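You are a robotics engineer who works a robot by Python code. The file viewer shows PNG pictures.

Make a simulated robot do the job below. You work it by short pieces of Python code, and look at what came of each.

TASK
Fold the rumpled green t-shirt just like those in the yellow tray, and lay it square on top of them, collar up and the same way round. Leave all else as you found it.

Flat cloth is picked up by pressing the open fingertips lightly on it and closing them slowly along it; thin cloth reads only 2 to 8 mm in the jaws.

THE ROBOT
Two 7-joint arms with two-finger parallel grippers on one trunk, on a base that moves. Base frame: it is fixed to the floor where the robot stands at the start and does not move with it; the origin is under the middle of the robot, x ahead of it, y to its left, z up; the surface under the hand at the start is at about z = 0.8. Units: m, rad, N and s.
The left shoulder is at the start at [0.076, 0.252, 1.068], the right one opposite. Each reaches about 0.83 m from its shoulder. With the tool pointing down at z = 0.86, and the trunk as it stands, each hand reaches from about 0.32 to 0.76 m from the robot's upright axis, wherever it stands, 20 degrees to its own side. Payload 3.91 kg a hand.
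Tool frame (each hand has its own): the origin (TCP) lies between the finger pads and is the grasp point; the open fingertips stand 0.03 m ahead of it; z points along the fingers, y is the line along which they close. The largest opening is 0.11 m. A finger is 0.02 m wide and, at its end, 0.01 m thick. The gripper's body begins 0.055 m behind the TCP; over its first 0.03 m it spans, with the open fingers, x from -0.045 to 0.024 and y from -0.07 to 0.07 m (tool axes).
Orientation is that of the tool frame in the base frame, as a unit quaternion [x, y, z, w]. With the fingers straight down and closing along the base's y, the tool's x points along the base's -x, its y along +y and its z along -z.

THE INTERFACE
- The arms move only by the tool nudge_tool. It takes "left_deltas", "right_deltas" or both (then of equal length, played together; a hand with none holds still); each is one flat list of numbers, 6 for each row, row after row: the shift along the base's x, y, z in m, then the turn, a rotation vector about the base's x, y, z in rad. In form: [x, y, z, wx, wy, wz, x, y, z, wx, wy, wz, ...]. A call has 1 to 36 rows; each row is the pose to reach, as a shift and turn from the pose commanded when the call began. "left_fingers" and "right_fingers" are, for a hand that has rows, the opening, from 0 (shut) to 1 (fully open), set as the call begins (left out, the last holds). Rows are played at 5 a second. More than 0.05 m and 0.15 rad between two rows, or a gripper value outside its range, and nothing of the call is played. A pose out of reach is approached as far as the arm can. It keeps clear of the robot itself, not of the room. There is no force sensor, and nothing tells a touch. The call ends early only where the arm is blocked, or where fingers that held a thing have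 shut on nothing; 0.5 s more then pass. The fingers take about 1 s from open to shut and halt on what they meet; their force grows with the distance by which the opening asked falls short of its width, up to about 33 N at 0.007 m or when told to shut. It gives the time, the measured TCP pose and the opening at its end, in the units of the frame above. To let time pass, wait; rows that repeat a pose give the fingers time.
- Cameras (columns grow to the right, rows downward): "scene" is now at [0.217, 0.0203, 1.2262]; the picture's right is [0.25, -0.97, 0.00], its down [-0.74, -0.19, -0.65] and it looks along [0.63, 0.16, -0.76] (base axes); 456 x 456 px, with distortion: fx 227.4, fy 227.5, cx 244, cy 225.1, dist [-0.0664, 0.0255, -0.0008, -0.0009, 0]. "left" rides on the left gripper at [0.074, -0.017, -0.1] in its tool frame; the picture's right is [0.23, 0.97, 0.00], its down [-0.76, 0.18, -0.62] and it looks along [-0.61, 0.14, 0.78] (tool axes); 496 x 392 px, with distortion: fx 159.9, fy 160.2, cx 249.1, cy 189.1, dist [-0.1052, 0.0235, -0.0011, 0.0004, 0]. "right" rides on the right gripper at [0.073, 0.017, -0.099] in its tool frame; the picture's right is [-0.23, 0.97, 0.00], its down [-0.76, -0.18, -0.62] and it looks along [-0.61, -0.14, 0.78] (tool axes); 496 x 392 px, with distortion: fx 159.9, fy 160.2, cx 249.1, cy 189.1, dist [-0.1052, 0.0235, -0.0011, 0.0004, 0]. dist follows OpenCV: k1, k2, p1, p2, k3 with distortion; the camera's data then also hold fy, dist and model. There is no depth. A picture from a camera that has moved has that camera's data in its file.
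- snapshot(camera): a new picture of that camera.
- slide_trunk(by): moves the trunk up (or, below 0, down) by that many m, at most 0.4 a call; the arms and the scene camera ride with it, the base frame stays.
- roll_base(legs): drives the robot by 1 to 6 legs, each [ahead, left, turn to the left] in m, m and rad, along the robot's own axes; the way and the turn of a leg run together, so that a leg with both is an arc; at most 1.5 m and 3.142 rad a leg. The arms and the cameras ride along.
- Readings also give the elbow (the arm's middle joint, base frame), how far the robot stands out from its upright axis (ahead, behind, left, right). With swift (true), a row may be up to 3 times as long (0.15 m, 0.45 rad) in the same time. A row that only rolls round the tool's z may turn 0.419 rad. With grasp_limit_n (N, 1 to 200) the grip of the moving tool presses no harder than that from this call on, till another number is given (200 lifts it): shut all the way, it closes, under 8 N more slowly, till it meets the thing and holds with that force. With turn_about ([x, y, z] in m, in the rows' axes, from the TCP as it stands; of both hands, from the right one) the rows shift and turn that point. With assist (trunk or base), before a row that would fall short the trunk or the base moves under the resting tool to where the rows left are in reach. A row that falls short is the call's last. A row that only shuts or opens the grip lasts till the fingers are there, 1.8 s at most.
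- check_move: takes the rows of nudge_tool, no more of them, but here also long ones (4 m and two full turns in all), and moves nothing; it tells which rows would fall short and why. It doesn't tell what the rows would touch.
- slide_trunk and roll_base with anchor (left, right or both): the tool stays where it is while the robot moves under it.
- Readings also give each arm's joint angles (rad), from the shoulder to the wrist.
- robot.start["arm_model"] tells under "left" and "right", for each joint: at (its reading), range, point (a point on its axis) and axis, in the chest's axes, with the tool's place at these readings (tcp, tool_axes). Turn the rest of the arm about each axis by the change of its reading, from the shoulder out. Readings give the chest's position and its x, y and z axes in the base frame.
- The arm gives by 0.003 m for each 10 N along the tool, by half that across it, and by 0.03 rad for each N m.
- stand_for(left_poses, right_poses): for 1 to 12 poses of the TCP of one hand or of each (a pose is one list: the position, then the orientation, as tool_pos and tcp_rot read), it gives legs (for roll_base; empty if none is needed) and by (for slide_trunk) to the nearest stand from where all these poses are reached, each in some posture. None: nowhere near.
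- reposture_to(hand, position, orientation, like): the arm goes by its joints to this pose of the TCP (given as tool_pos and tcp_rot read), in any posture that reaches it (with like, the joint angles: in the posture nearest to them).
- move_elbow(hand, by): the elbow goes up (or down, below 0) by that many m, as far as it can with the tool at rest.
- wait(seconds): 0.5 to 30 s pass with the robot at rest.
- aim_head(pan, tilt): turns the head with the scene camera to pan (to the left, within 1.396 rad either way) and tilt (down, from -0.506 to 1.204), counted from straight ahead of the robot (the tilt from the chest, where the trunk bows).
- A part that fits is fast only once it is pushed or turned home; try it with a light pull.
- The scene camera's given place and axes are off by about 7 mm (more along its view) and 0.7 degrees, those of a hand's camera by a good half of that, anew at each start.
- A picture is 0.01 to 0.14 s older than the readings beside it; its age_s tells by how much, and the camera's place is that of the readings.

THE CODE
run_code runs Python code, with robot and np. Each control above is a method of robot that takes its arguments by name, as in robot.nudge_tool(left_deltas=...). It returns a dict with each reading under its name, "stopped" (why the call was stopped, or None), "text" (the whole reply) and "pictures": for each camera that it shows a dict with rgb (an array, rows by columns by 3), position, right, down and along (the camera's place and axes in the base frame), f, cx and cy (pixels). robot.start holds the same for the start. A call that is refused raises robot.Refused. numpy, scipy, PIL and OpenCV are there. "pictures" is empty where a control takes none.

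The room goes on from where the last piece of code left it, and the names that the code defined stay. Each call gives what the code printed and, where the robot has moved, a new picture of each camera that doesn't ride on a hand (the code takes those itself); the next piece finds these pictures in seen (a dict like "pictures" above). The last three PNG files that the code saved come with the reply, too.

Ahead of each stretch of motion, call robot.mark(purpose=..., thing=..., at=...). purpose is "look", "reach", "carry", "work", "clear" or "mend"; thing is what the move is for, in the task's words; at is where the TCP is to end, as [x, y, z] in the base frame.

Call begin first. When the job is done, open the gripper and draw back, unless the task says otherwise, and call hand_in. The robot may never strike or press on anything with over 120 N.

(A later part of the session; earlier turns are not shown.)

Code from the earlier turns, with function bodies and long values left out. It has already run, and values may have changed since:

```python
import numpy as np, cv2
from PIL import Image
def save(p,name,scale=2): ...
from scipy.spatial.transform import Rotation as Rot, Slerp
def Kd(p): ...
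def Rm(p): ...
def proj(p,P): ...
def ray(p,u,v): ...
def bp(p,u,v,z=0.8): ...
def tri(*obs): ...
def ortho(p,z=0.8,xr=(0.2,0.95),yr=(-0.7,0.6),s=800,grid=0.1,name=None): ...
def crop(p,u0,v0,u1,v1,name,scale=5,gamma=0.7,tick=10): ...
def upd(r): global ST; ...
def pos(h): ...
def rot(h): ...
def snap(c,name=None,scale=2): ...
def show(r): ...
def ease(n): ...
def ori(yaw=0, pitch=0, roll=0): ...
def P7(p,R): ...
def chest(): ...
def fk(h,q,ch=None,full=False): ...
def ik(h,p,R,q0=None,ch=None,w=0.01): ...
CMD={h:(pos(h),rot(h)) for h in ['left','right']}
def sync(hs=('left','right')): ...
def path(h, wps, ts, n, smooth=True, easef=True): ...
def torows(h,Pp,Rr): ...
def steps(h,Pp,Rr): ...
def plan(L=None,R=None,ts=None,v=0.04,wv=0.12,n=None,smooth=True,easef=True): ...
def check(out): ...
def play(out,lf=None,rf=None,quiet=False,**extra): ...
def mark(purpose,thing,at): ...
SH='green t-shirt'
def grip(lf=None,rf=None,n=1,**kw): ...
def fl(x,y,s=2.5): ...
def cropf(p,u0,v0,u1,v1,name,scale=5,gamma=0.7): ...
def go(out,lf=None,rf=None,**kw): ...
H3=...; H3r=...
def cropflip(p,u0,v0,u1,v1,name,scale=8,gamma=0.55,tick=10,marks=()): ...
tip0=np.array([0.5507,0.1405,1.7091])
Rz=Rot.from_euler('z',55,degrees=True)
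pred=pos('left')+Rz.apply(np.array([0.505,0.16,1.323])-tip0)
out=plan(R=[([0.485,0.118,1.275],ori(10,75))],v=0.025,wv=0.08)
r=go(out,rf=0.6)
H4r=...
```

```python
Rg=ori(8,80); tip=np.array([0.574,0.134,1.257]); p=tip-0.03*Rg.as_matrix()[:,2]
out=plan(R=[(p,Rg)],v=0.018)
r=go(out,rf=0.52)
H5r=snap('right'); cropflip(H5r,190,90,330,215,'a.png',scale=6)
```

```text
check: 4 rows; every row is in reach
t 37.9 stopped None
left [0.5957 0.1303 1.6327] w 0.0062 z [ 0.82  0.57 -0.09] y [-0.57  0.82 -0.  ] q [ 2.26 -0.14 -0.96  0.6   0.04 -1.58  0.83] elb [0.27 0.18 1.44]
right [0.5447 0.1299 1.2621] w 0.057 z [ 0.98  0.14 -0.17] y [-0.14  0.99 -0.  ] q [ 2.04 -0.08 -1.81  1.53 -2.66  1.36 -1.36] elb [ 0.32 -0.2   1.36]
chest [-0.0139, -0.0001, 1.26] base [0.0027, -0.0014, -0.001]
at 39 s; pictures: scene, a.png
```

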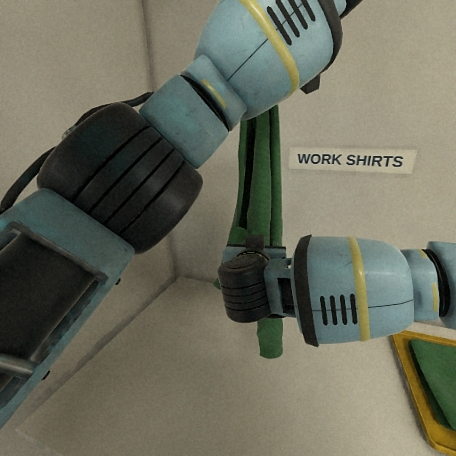

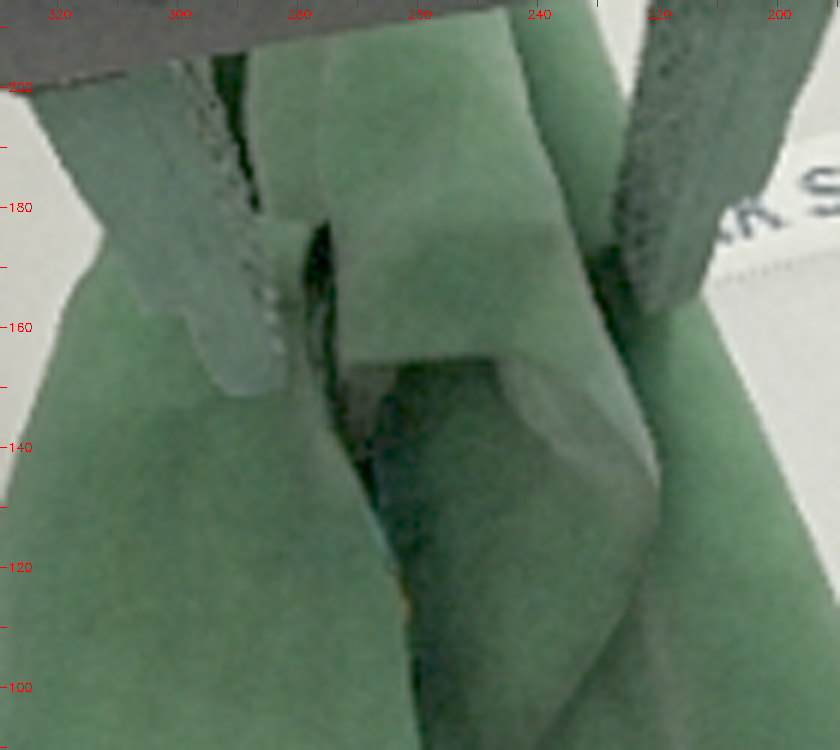

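```python
def totool(h,X): return rot(h).inv().apply(np.array(X)-pos(h))
for nm,o in [('corner',((H5r,273,154),(H4r,268,133),(H3r,284,133))),('mid',((H5r,247,155),(H4r,245,132))),('bend',((H5r,220,135),(H4r,228,121),(H3r,254,123))),('sleeve',((H5r,277,177),(H4r,271,157),(H3r,285,154)))]:
    X,e=tri(*o);print(nm,X.round(3),np.round(e,4),totool('right',X).round(3))
for y in (0.0285,-0.0285):
    for x in (0.01,-0.01): print(x,y,proj(H5r,pos('right')+rot('right').apply([x,y,0.03])).round(1))
```

```text
corner [0.561 0.155 1.248] [0.0006 0.0009 0.0004] [0.01  0.022 0.021]
mid [0.55  0.131 1.241] [0.0022 0.0022] [ 0.02  -0.     0.009]
bend [0.576 0.113 1.224] [0.0016 0.0003 0.0017] [ 0.033 -0.02   0.034]
sleeve [0.584 0.159 1.282] [0.0008 0.0006 0.0012] [-0.027  0.024  0.039]
0.01 0.0285 [[279.3 147.9]]
-0.01 0.0285 [[281.8 167.2]]
0.01 -0.0285 [[217.6 161. ]]
-0.01 -0.0285 [[224.4 178.4]]
at 39 s; pictures: none, as the robot has not moved
```

```python
p=CMD['right'][0]+CMD['right'][1].apply([0.002,0,0.005])
out=plan(R=[(p,None)],n=5)
r=play(out,rf=0)
H6r=snap('right'); cropflip(H6r,170,60,340,215,'a.png',scale=6)
```

```text
t 41.1 stopped None
left [0.5954 0.1304 1.6331] w 0.0062 z [ 0.82  0.57 -0.09] y [-0.57  0.82 -0.  ] q [ 2.26 -0.14 -0.96  0.6   0.04 -1.58  0.83] elb [0.27 0.18 1.44]
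right [0.5497 0.1302 1.2599] w 0.0043 z [ 0.98  0.14 -0.17] y [-0.14  0.99 -0.  ] q [ 2.03 -0.08 -1.81  1.52 -2.67  1.34 -1.37] elb [ 0.32 -0.2   1.36]
chest [-0.0141, -0.0001, 1.2601] base [0.0027, -0.0014, -0.001]
at 42 s; pictures: scene, a.png
```

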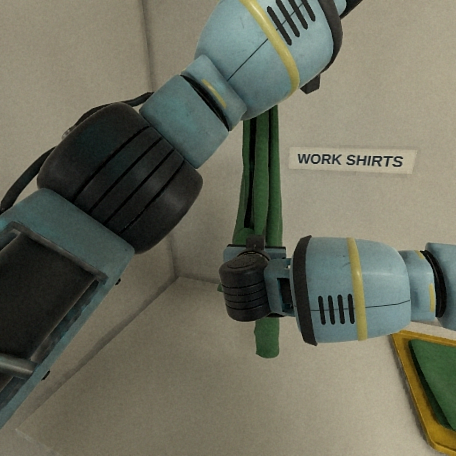

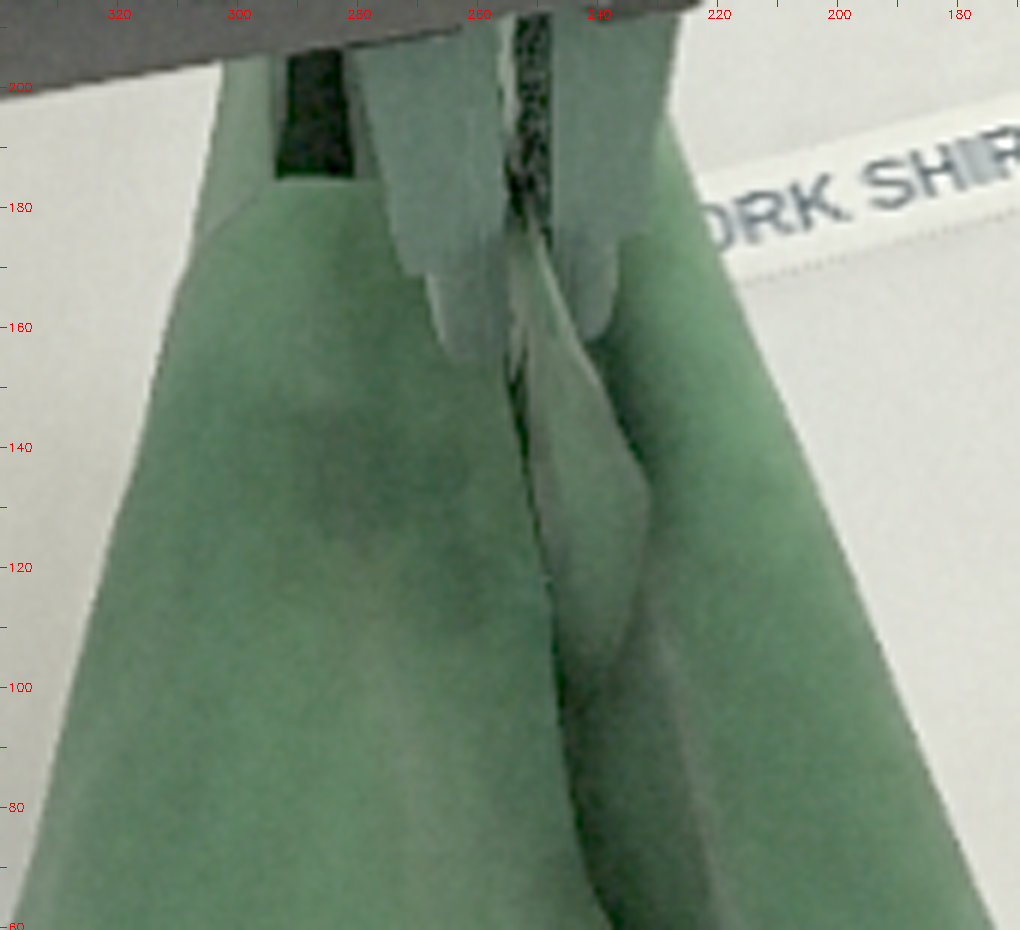

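```python
def tipof(h): return pos(h)+rot(h).apply([0,0,0.03])
def T(tip,R): return (np.array(tip,float)-R.apply([0,0,0.03]),R)
print(np.linalg.norm(tipof('left')-tipof('right')))
out=plan(L=[T([0.61,0.19,1.62],ori(10,85)),T([0.60,0.235,1.58],ori(-12,85))],R=[T([0.565,-0.04,1.36],ori(12,82)),T([0.60,-0.14,1.58],ori(12,85))],v=0.03)
mark('work',SH+': spread the hem',[0.57,-0.146,1.58])
r=go(out)
r=upd(robot.aim_head(pan=0.05,tilt=0.42))
H7=snap('scene','a.png',2.3)
```

```text
0.3781772066688034
check: 16 rows; every row is in reach
t 45.6 stopped None
left [0.5664 0.2415 1.5855] w 0.0063 z [ 0.97 -0.21 -0.08] y [0.21 0.98 0.  ] q [ 1.85  0.48 -0.53  1.5   0.72 -1.39  0.38] elb [0.3  0.39 1.33]
right [ 0.5703 -0.1461  1.5833] w 0.0042 z [ 0.97  0.21 -0.08] y [-0.21  0.98 -0.  ] q [ 2.48  0.57 -1.64  1.48 -2.05  0.92 -2.16] elb [ 0.22 -0.41  1.46]
chest [-0.0138, 0.0001, 1.2599] base [0.0027, -0.0014, -0.001]
at 48 s; pictures: scene, a.png
```

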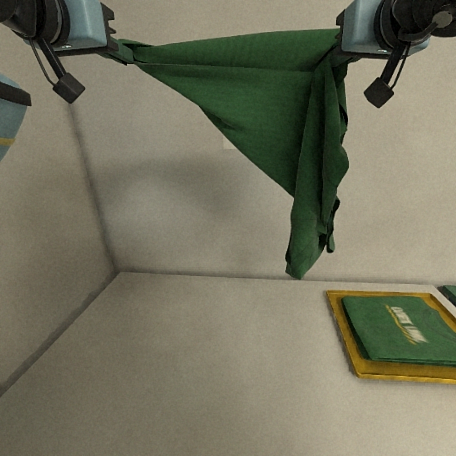

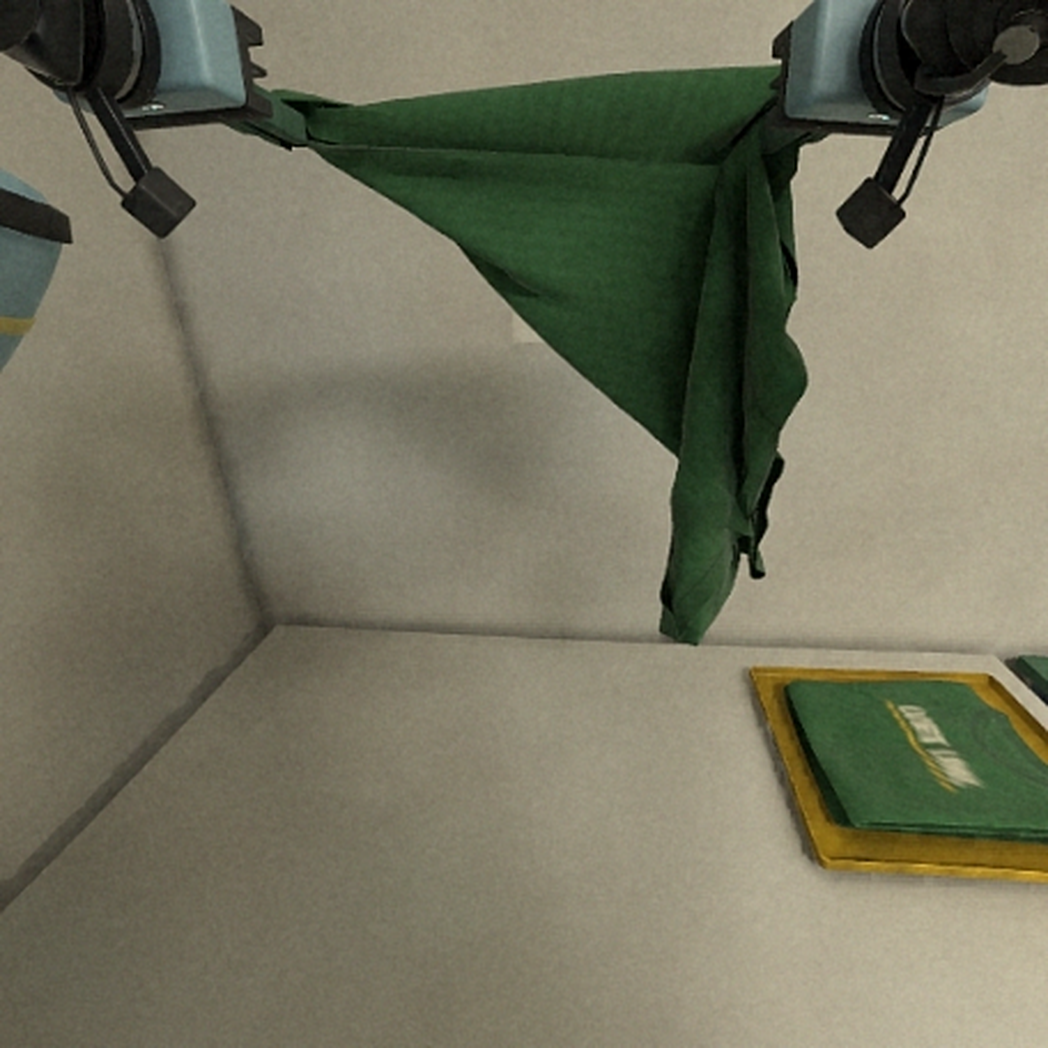

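```python
H7r=snap('right');H7l=snap('left')
cropflip(H7r,130,0,496,260,'a.png',scale=3,gamma=0.6)
cropflip(H7l,0,0,366,260,'b.png',scale=3,gamma=0.6)
crop(H7,240,10,380,290,'c.png',scale=4,gamma=0.5)
```

```text
at 50 s; pictures: a.png, b.png, c.png
```

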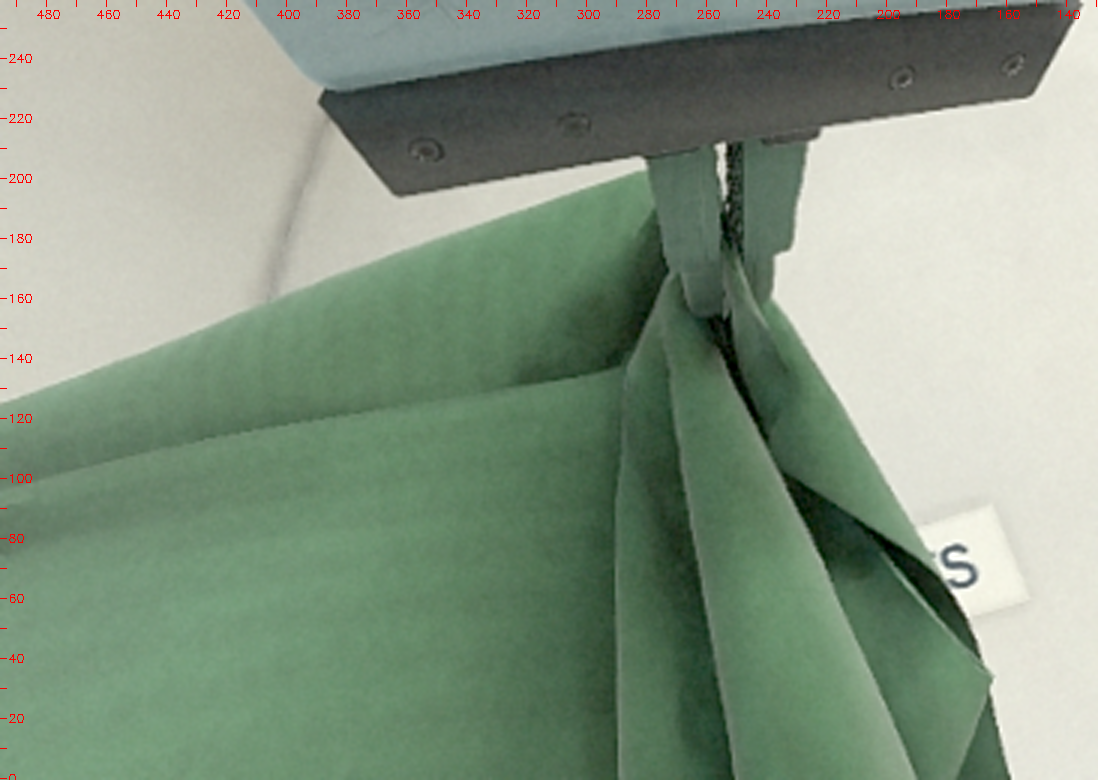

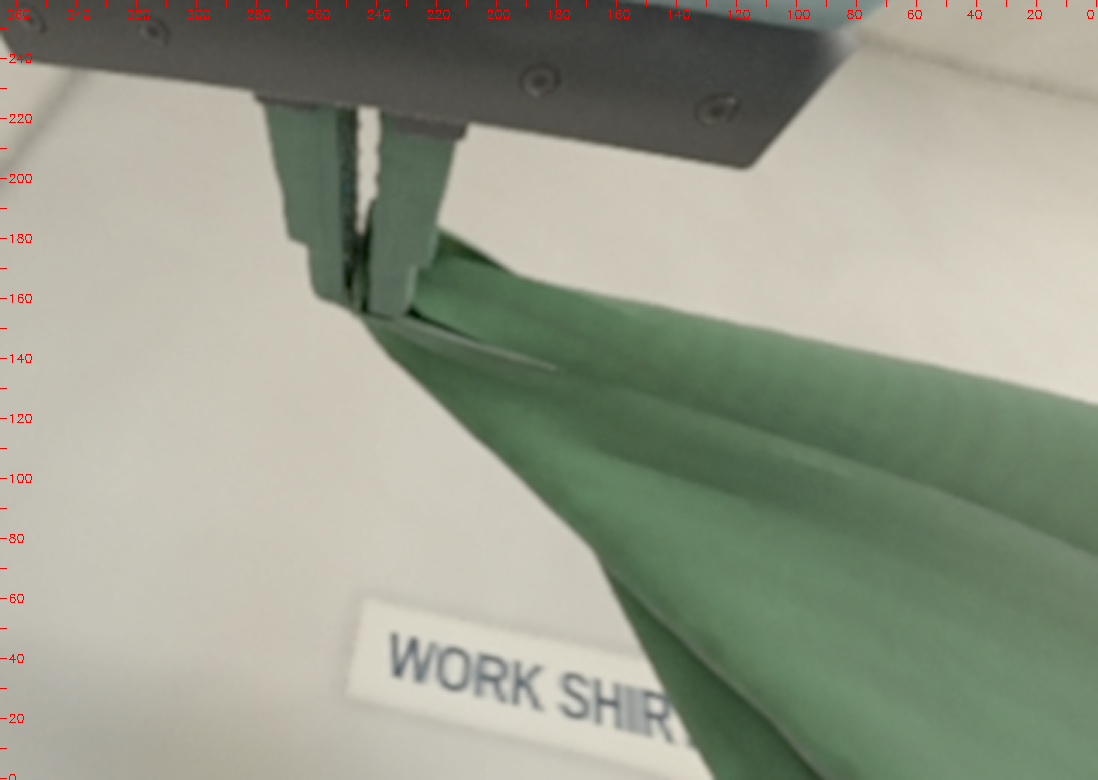

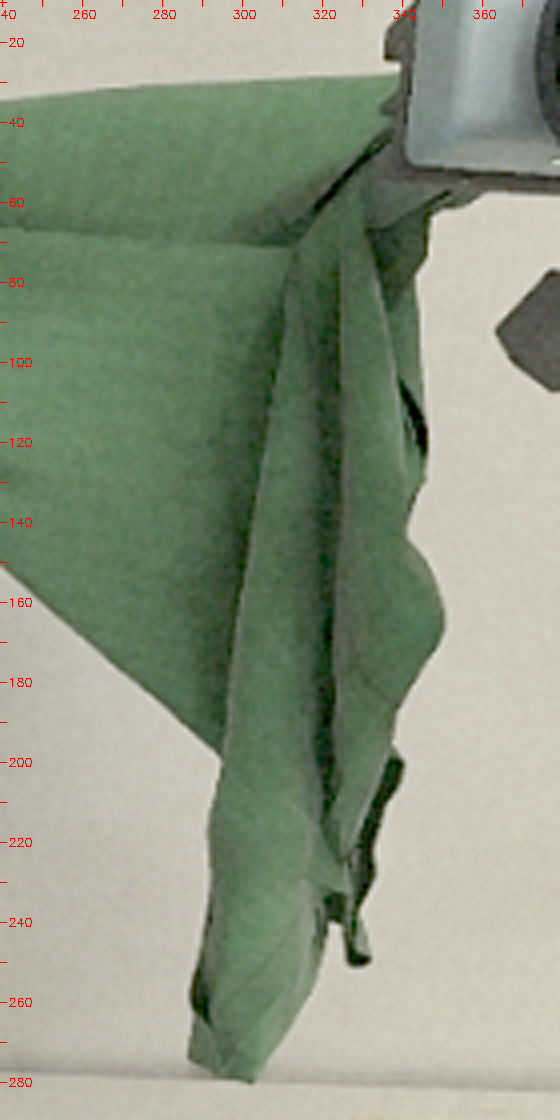

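```python
out=plan(R=[T([0.60,-0.08,1.58],ori(12,65))],v=0.02,wv=0.07)
mark('mend',SH+': free the nipped sleeve',out['right'][0][-1])
r=go(out,rf=0,grasp_limit_n=1)
H8r=snap('right');cropflip(H8r,130,0,496,260,'a.png',scale=3,gamma=0.6)
```

```text
check: 6 rows; every row is in reach
t 51.6 stopped None
left [0.5661 0.2414 1.5857] w 0.0062 z [ 0.98 -0.2  -0.09] y [0.2  0.98 0.  ] q [ 1.85  0.48 -0.53  1.5   0.72 -1.39  0.38] elb [0.3  0.39 1.32]
right [ 0.5732 -0.0863  1.5928] w 0.0058 z [ 0.89  0.19 -0.42] y [-0.21  0.98  0.  ] q [ 2.52  0.26 -1.58  1.01 -1.65  1.2  -2.5 ] elb [ 0.23 -0.31  1.5 ]
chest [-0.0138, -0.0003, 1.26] base [0.0027, -0.0014, -0.001]
at 52 s; pictures: scene, a.png
```

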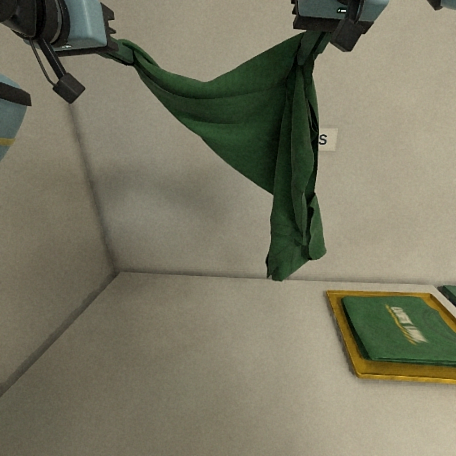

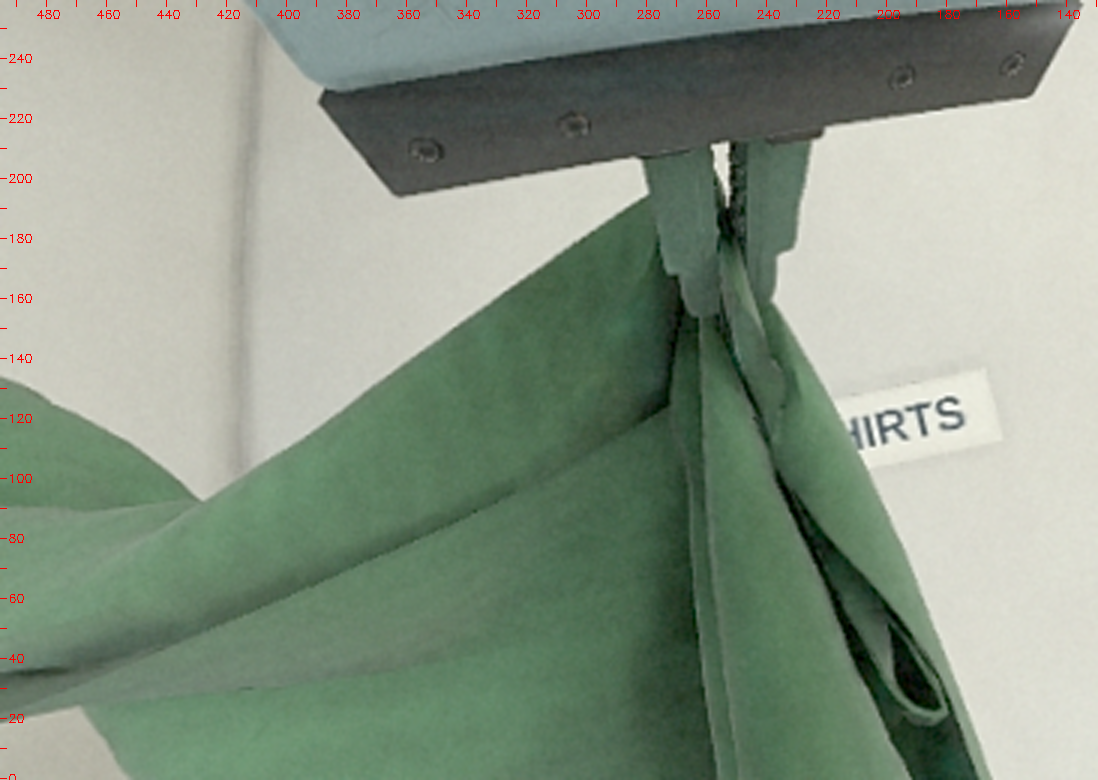

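```python
out=plan(L=[T([0.60,0.225,1.48],ori(-12,80))],R=[T([0.585,-0.07,1.47],ori(15,32))],v=0.03,wv=0.1)
r=go(out)
if r:
    H8r=snap('right');cropflip(H8r,130,0,496,260,'a.png',scale=3,gamma=0.6)
    rows=[0,0,-0.13,0,0,0, 0,0,-0.13,0,0,0, 0,0,0,0,0,0, 0,0,0,0,0,0]
    print(robot.check_move(right_deltas=rows)['text'])
```

```text
check: 7 rows; every row is in reach
t 58.7 stopped None
left [0.5664 0.2318 1.4882] w 0.0062 z [ 0.96 -0.2  -0.17] y [ 0.21  0.98 -0.01] q [ 1.63  0.55 -0.52  1.73  0.7  -1.43  0.48] elb [0.3  0.41 1.26]
right [ 0.5686 -0.0744  1.496 ] w 0.0057 z [ 0.52  0.14 -0.84] y [-0.26  0.96 -0.  ] q [ 2.41  0.04 -1.55  0.59 -1.39  1.64 -2.8 ] elb [ 0.26 -0.23  1.47]
chest [-0.0141, -0.0002, 1.26] base [0.0027, -0.0014, -0.001]
every row is in reach
at 60 s; pictures: scene, a.png
```

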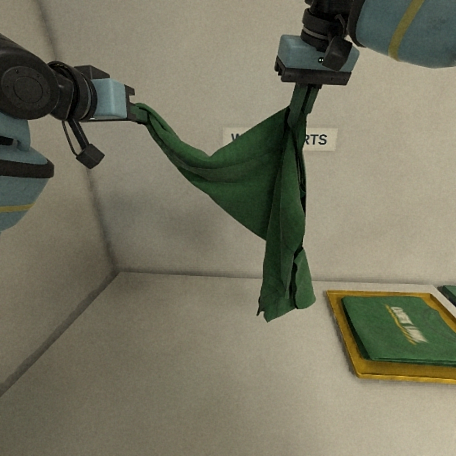

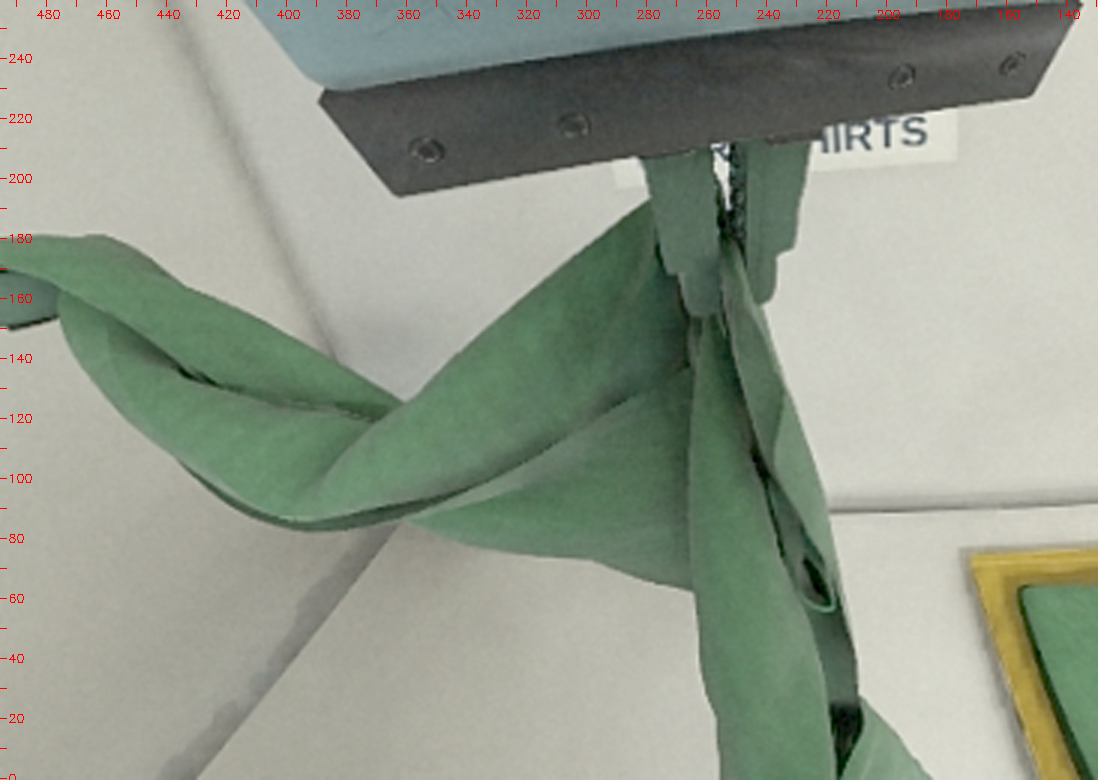

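```python
r=upd(robot.nudge_tool(right_deltas=[0,0,-0.14,0,0,0, 0,0,0,0,0,0, 0,0,-0.14,0,0,0, 0,0,0,0,0,0, 0,0,0,0,0,0],swift=True)); show(r)
H8r=snap('right');cropflip(H8r,130,0,496,260,'a.png',scale=3,gamma=0.6)
```

```text
t 64.1 stopped None
left [0.5665 0.2313 1.4883] w 0.0062 z [ 0.96 -0.2  -0.17] y [ 0.21  0.98 -0.01] q [ 1.62  0.55 -0.52  1.73  0.7  -1.43  0.48] elb [0.3  0.41 1.26]
right [ 0.5693 -0.0745  1.4957] w 0.0057 z [ 0.52  0.13 -0.85] y [-0.26  0.97 -0.  ] q [ 2.41  0.03 -1.57  0.56 -1.38  1.64 -2.81] elb [ 0.26 -0.23  1.47]
chest [-0.0142, -0.0003, 1.2602] base [0.0028, -0.0014, -0.001]
at 65 s; pictures: scene, a.png
```

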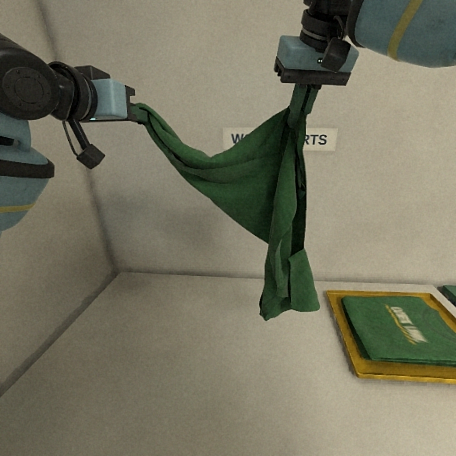

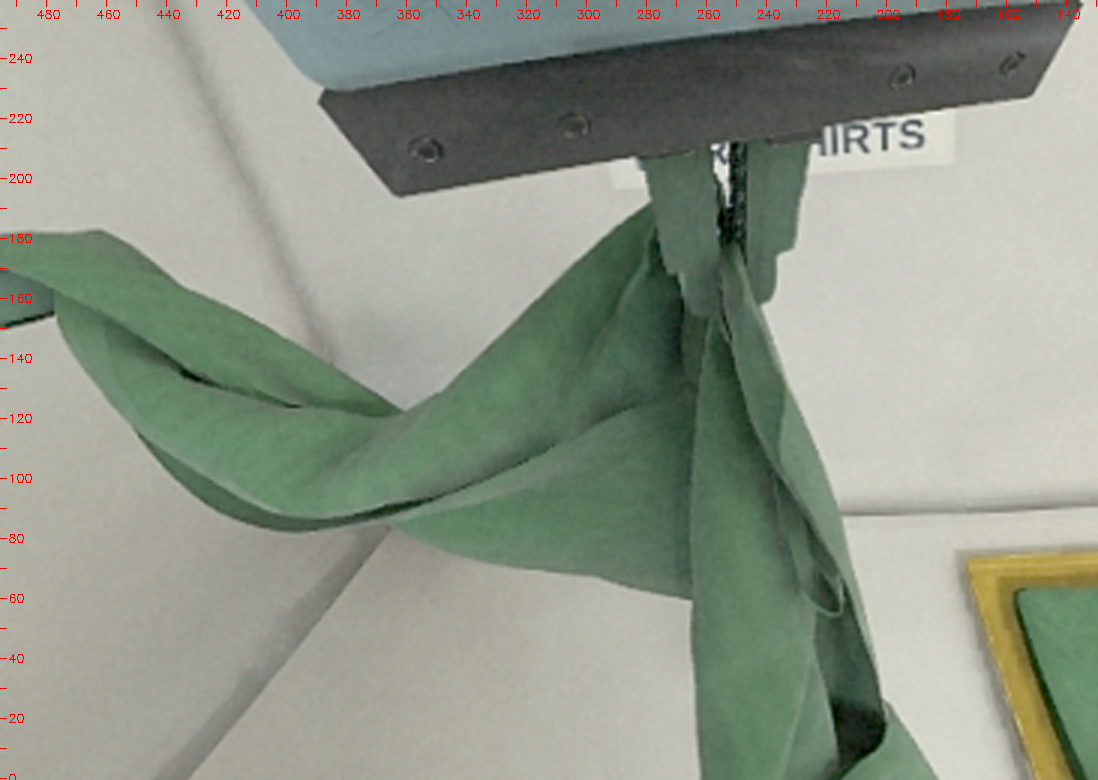

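```python
out=plan(L=[([0.585,0.19,1.57],ori(10,83)),([0.60,0.13,1.63],ori(35,85))],R=[([0.54,0.02,1.37],ori(12,58)),([0.538,0.118,1.265],ori(8,80))],v=0.03,wv=0.1)
mark('mend',SH+': grip the hem corner anew',[0.538,0.118,1.265])
r=go(out)
if r:
    r=grip(rf=0.55,n=4,grasp_limit_n=200)
    H9r=snap('right');cropflip(H9r,170,40,340,215,'a.png',scale=6)
```

```text
check: 11 rows; every row is in reach
t 68.5 stopped None
left [0.5945 0.1304 1.6335] w 0.0062 z [ 0.82  0.57 -0.09] y [-0.57  0.82  0.  ] q [ 2.26 -0.14 -0.95  0.61  0.02 -1.58  0.82] elb [0.27 0.18 1.44]
right [0.537  0.1185 1.2651] w 0.0056 z [ 0.98  0.14 -0.17] y [-0.14  0.99  0.  ] q [ 2.19 -0.09 -1.96  1.6  -2.55  1.3  -1.2 ] elb [ 0.3  -0.19  1.4 ]
chest [-0.0142, -0.0001, 1.2602] base [0.0027, -0.0014, -0.001]
t 70.4 widths 0.0062 0.06 None
at 71 s; pictures: scene, a.png
```

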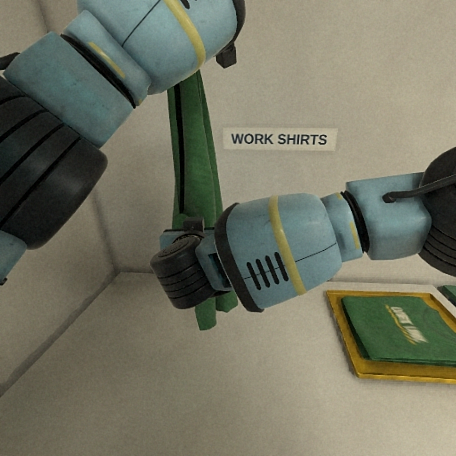

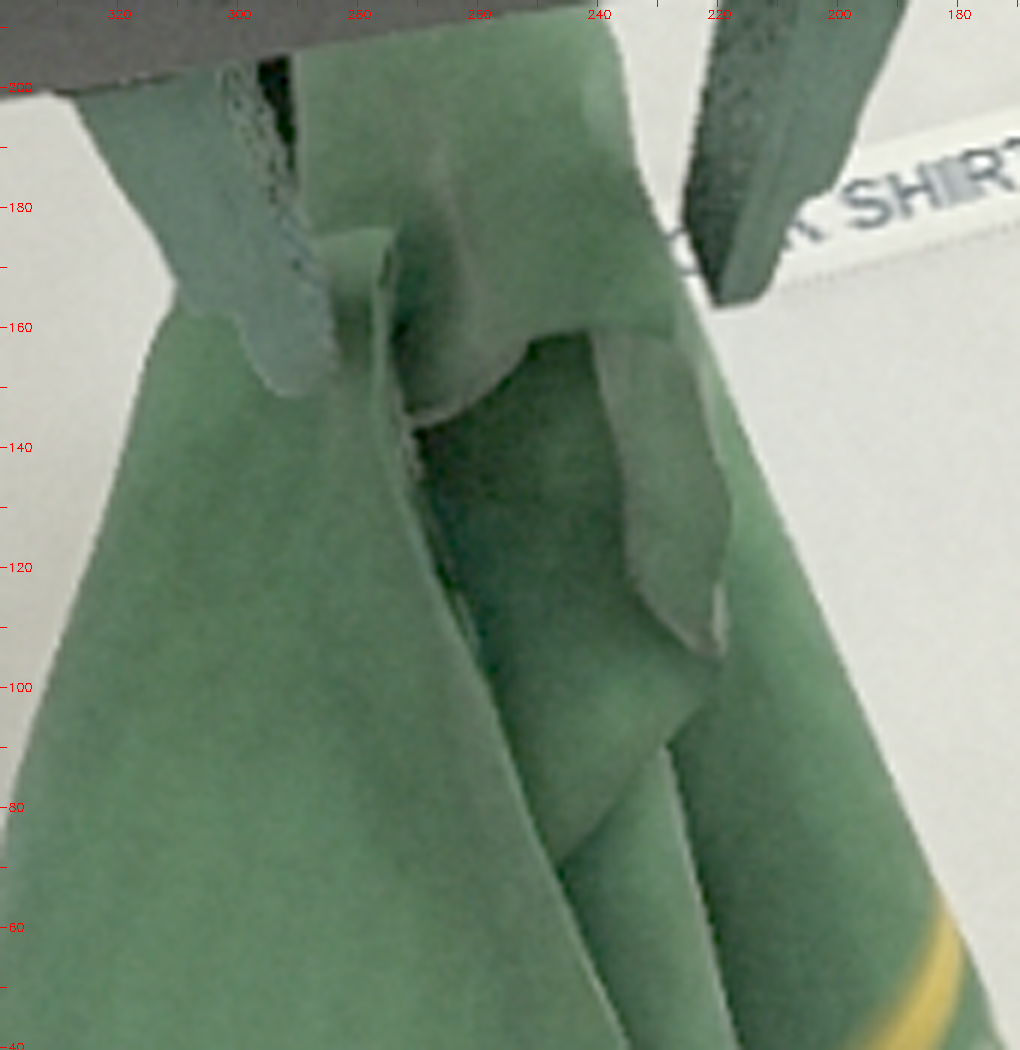

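```python
H9r=snap('right')
out=plan(R=[([0.531,0.115,1.297],ori(8,80))],v=0.015)
r=go(out)
H10r=snap('right');cropflip(H10r,170,40,340,215,'b.png',scale=6);cropflip(H9r,170,40,340,215,'a.png',scale=6)
```

```text
check: 2 rows; every row is in reach
t 75.8 stopped None
left [0.5955 0.1307 1.6329] w 0.0062 z [ 0.82  0.57 -0.09] y [-0.57  0.82  0.  ] q [ 2.26 -0.14 -0.95  0.61  0.02 -1.58  0.82] elb [0.27 0.18 1.44]
right [0.5304 0.1152 1.297 ] w 0.06 z [ 0.98  0.14 -0.17] y [-0.14  0.99  0.  ] q [ 2.25 -0.07 -1.92  1.61 -2.49  1.3  -1.25] elb [ 0.29 -0.2   1.42]
chest [-0.0142, 0.0, 1.2602] base [0.0027, -0.0014, -0.001]
at 77 s; pictures: scene, b.png, a.png
```

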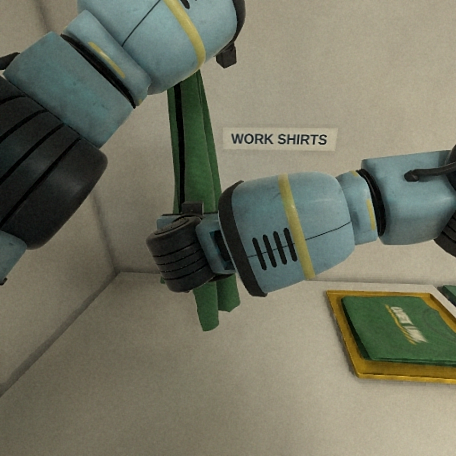

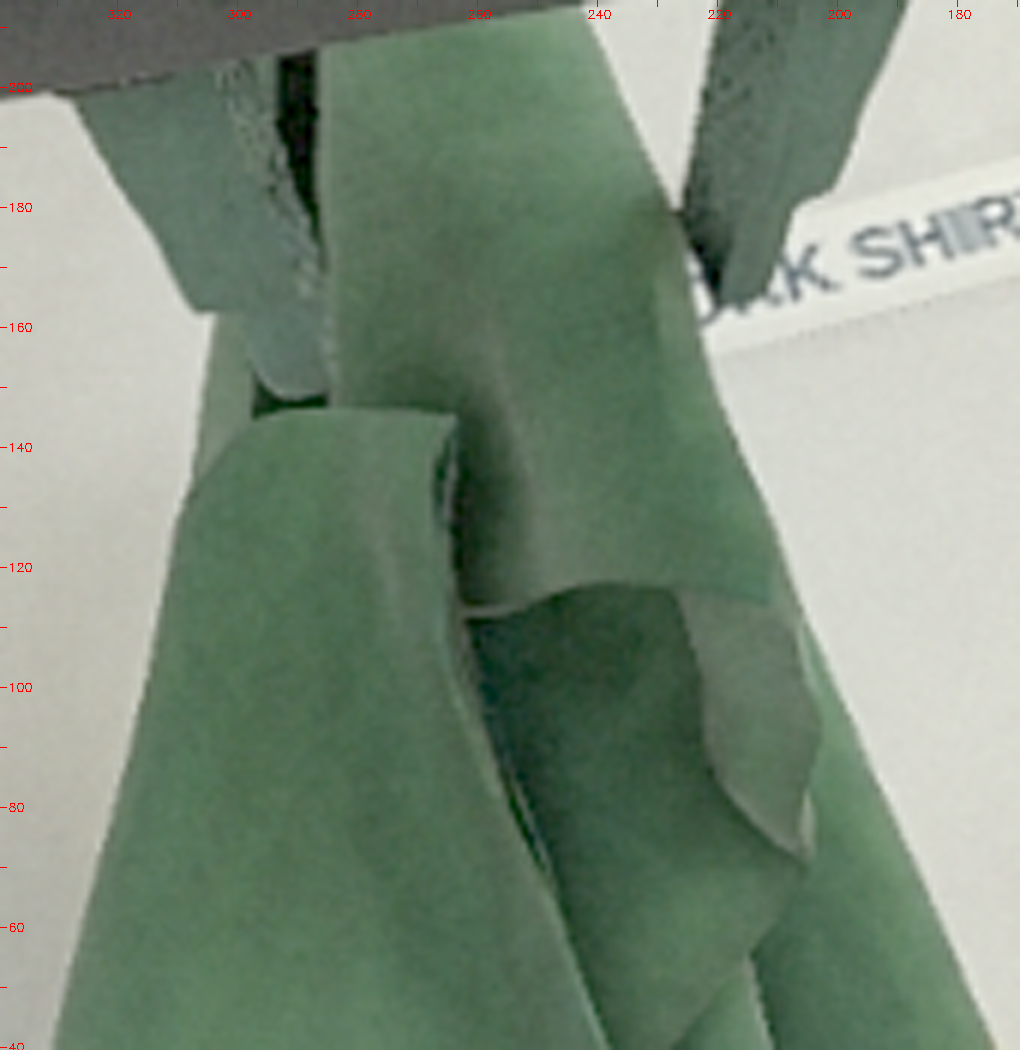

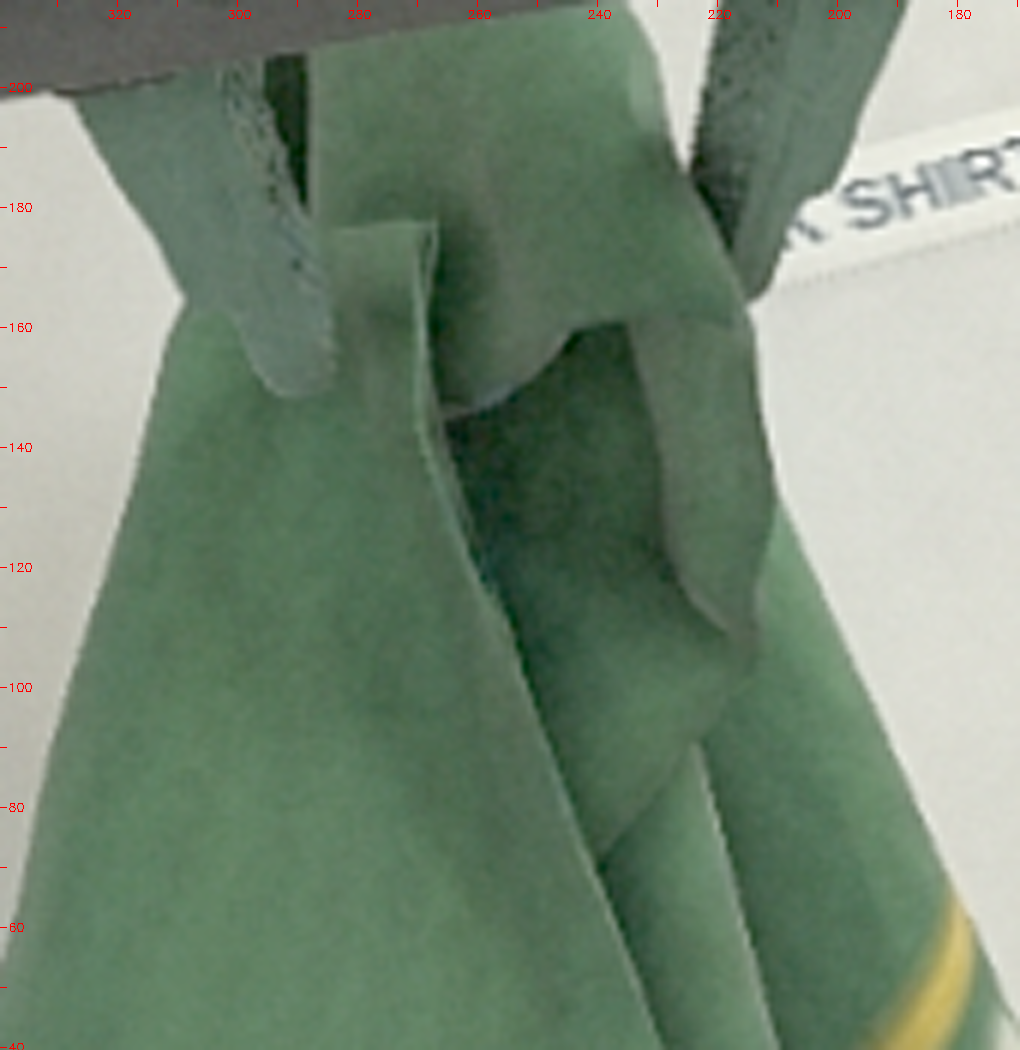

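```python
for nm,o in [('front',((H9r,235,161),(H10r,227,116))),('tipR',((H9r,215,107),(H10r,206,72))),('sleeve',((H9r,267,177.5),(H10r,264,145))),('edgeL',((H9r,266,145),(H10r,262,112)))]:
    X,e=tri(*o);print(nm,X.round(3),np.round(e,4),totool('right',X).round(3))
H11=snap('scene');crop(H11,150,60,260,240,'a.png',scale=5,gamma=0.55)
```

```text
front [0.544 0.111 1.247] [0.0002 0.0002] [ 0.047 -0.006  0.022]
tipR [0.601 0.102 1.205] [0.0014 0.0014] [ 0.079 -0.024  0.083]
sleeve [0.576 0.137 1.282] [0.0005 0.0005] [0.007 0.015 0.05 ]
edgeL [0.592 0.144 1.253] [0. 0.] [0.033 0.02  0.072]
at 77 s; pictures: a.png
```

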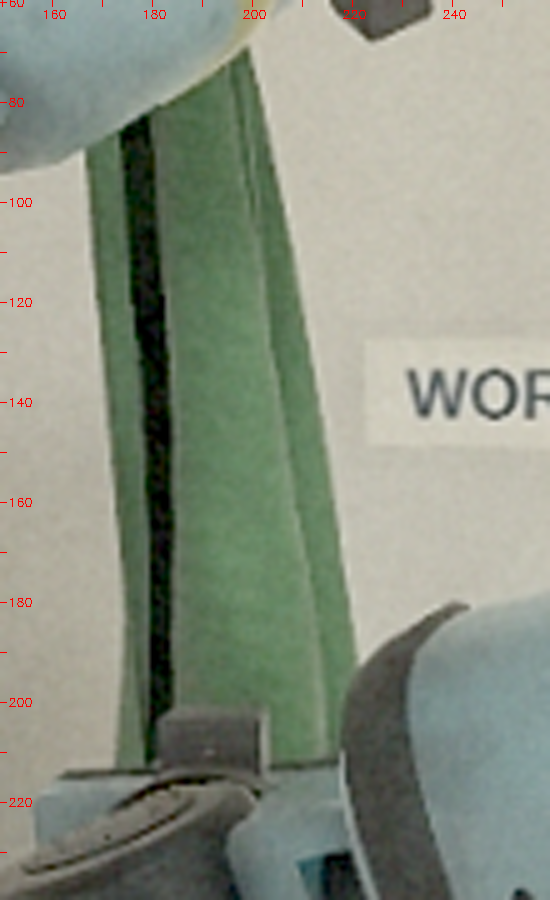

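```python
out=plan(R=[([0.546,0.114,1.306],ori(8,80))],n=2)
r=go(out)
r=grip(rf=0)
H12r=snap('right');cropflip(H12r,170,40,340,215,'a.png',scale=6)
print(np.linalg.norm(tipof('left')-tipof('right')))
```

```text
check: 2 rows; every row is in reach
t 77.3 stopped None
left [0.5954 0.1306 1.6332] w 0.0062 z [ 0.82  0.57 -0.09] y [-0.57  0.82  0.  ] q [ 2.26 -0.14 -0.94  0.61  0.02 -1.58  0.82] elb [0.27 0.18 1.44]
right [0.5458 0.1139 1.3063] w 0.06 z [ 0.98  0.14 -0.17] y [-0.14  0.99  0.  ] q [ 2.25 -0.06 -1.92  1.56 -2.48  1.25 -1.29] elb [ 0.29 -0.2   1.42]
chest [-0.0141, 0.0, 1.2602] base [0.0027, -0.0014, -0.001]
t 79.2 widths 0.0062 0.0044 None
0.33403048022588566
at 79 s; pictures: scene, a.png
```

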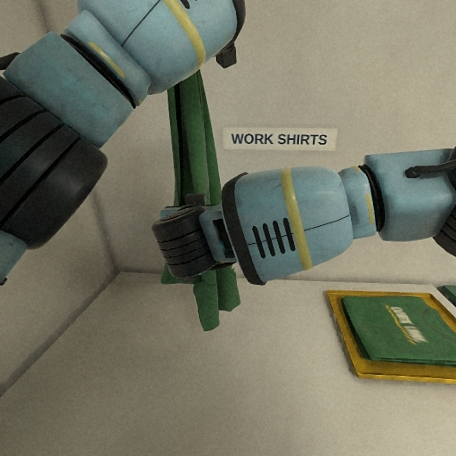

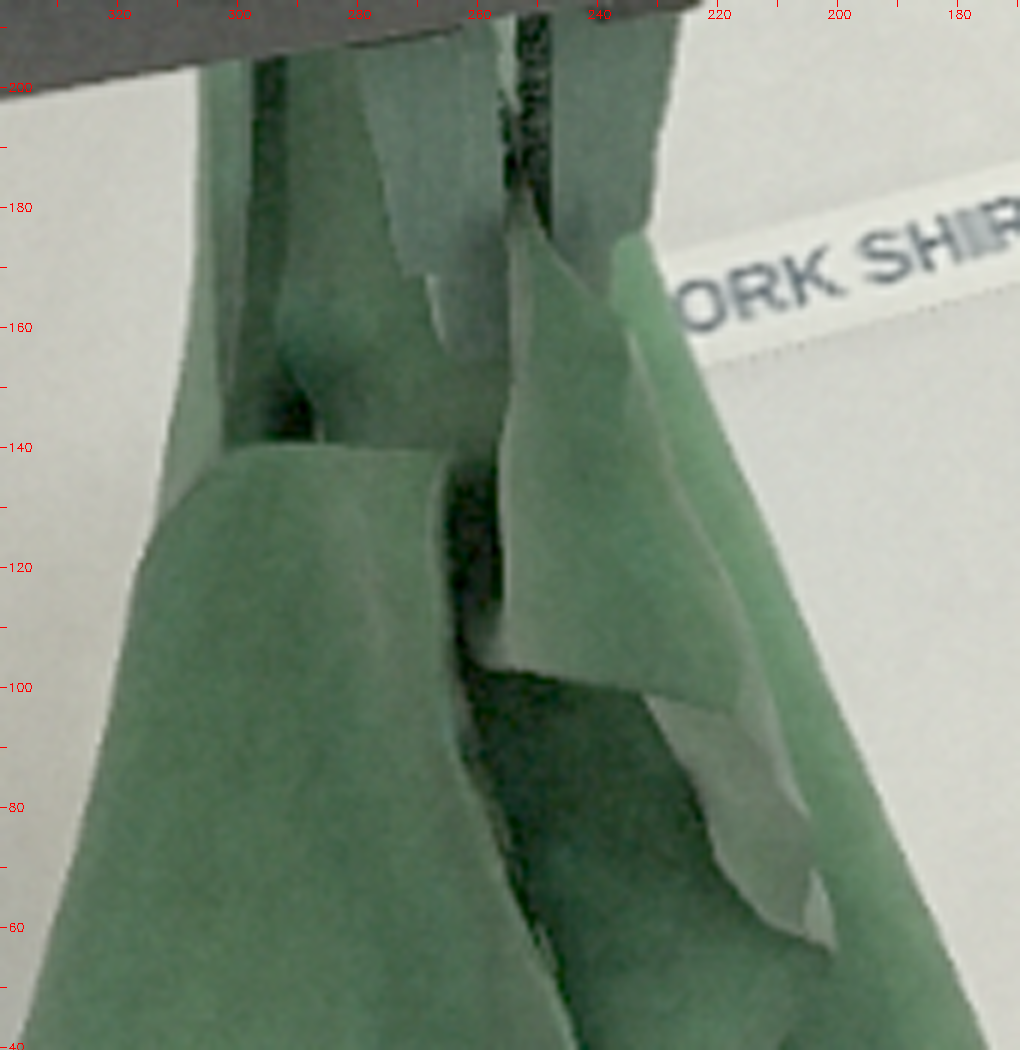

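```python
out=plan(L=[T([0.61,0.19,1.61],ori(10,85)),T([0.60,0.22,1.56],ori(-12,82))],R=[T([0.565,-0.02,1.38],ori(12,82)),T([0.60,-0.112,1.56],ori(12,82))],v=0.03)
mark('work',SH+': spread the hem',out['right'][0][-1])
r=go(out)
H13=snap('scene','a.png',2.3)
```

```text
check: 13 rows; every row is in reach
t 82.4 stopped None
left [0.5666 0.226  1.5671] w 0.006 z [ 0.97 -0.21 -0.13] y [ 0.21  0.98 -0.  ] q [ 1.81  0.45 -0.52  1.52  0.7  -1.44  0.4 ] elb [0.31 0.38 1.32]
right [ 0.57   -0.1181  1.5648] w 0.0044 z [ 0.97  0.21 -0.14] y [-0.21  0.98  0.  ] q [ 2.6   0.5  -1.85  1.47 -1.95  0.85 -2.05] elb [ 0.2  -0.38  1.49]
chest [-0.0152, 0.0, 1.2611] base [0.0027, -0.0014, -0.001]
at 83 s; pictures: scene, a.png
```

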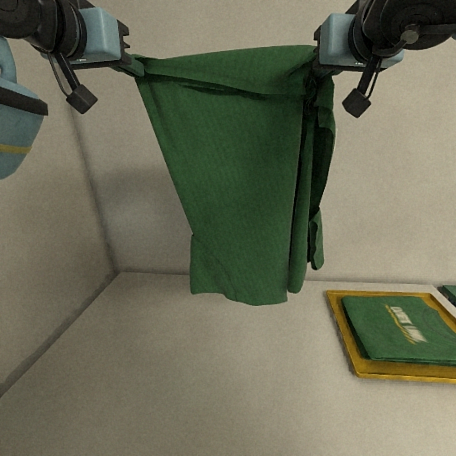

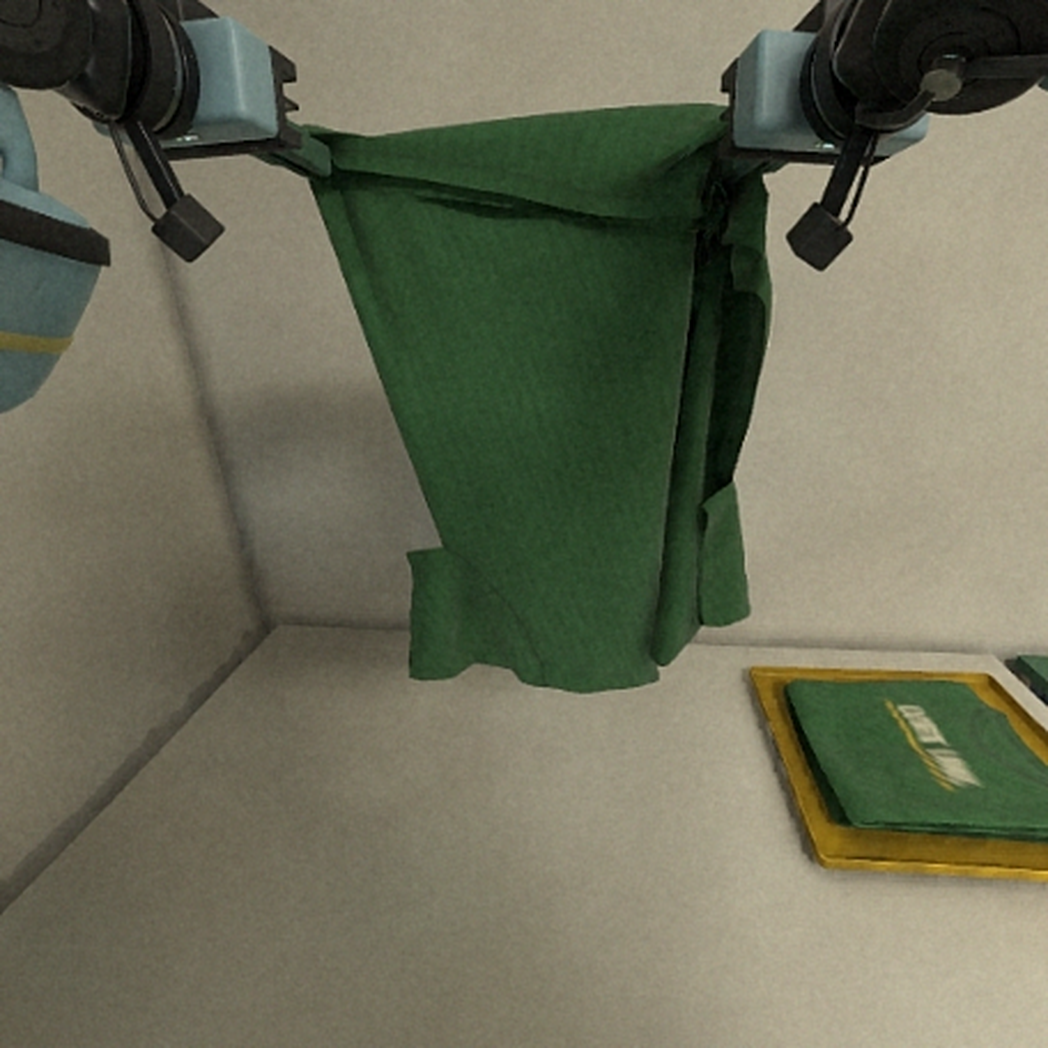

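```python
H13=snap('scene');H13l=snap('left');H13r=snap('right')
for u,v in [(135,78),(192,238),(178,240),(178,294),(205,289),(235,298),(255,301),(286,296),(288,288),(325,268),(320,211),(303,100),(308,94)]:
    o,D=ray(H13,u,v); print((u,v),(o+D*(0.6-o[0])/D[0]).round(3))
crop(H13,120,30,350,320,'a.png',scale=4,gamma=0.55)
cropflip(H13r,130,0,496,260,'b.png',scale=3,gamma=0.6)
cropflip(H13l,0,0,366,260,'c.png',scale=3,gamma=0.6)
```

```text
(135, 78) [0.6   0.239 1.558]
(192, 238) [0.6   0.158 1.217]
(178, 240) [0.6   0.194 1.211]
(178, 294) [0.6   0.216 1.038]
(205, 289) [0.6   0.138 1.06 ]
(235, 298) [0.6   0.055 1.032]
(255, 301) [ 0.6   -0.     1.024]
(286, 296) [ 0.6   -0.085  1.045]
(288, 288) [ 0.6   -0.088  1.073]
(325, 268) [ 0.6   -0.176  1.14 ]
(320, 211) [ 0.6   -0.142  1.294]
(303, 100) [ 0.6   -0.082  1.518]
(308, 94) [ 0.6   -0.091  1.528]
at 87 s; pictures: a.png, b.png, c.png
```

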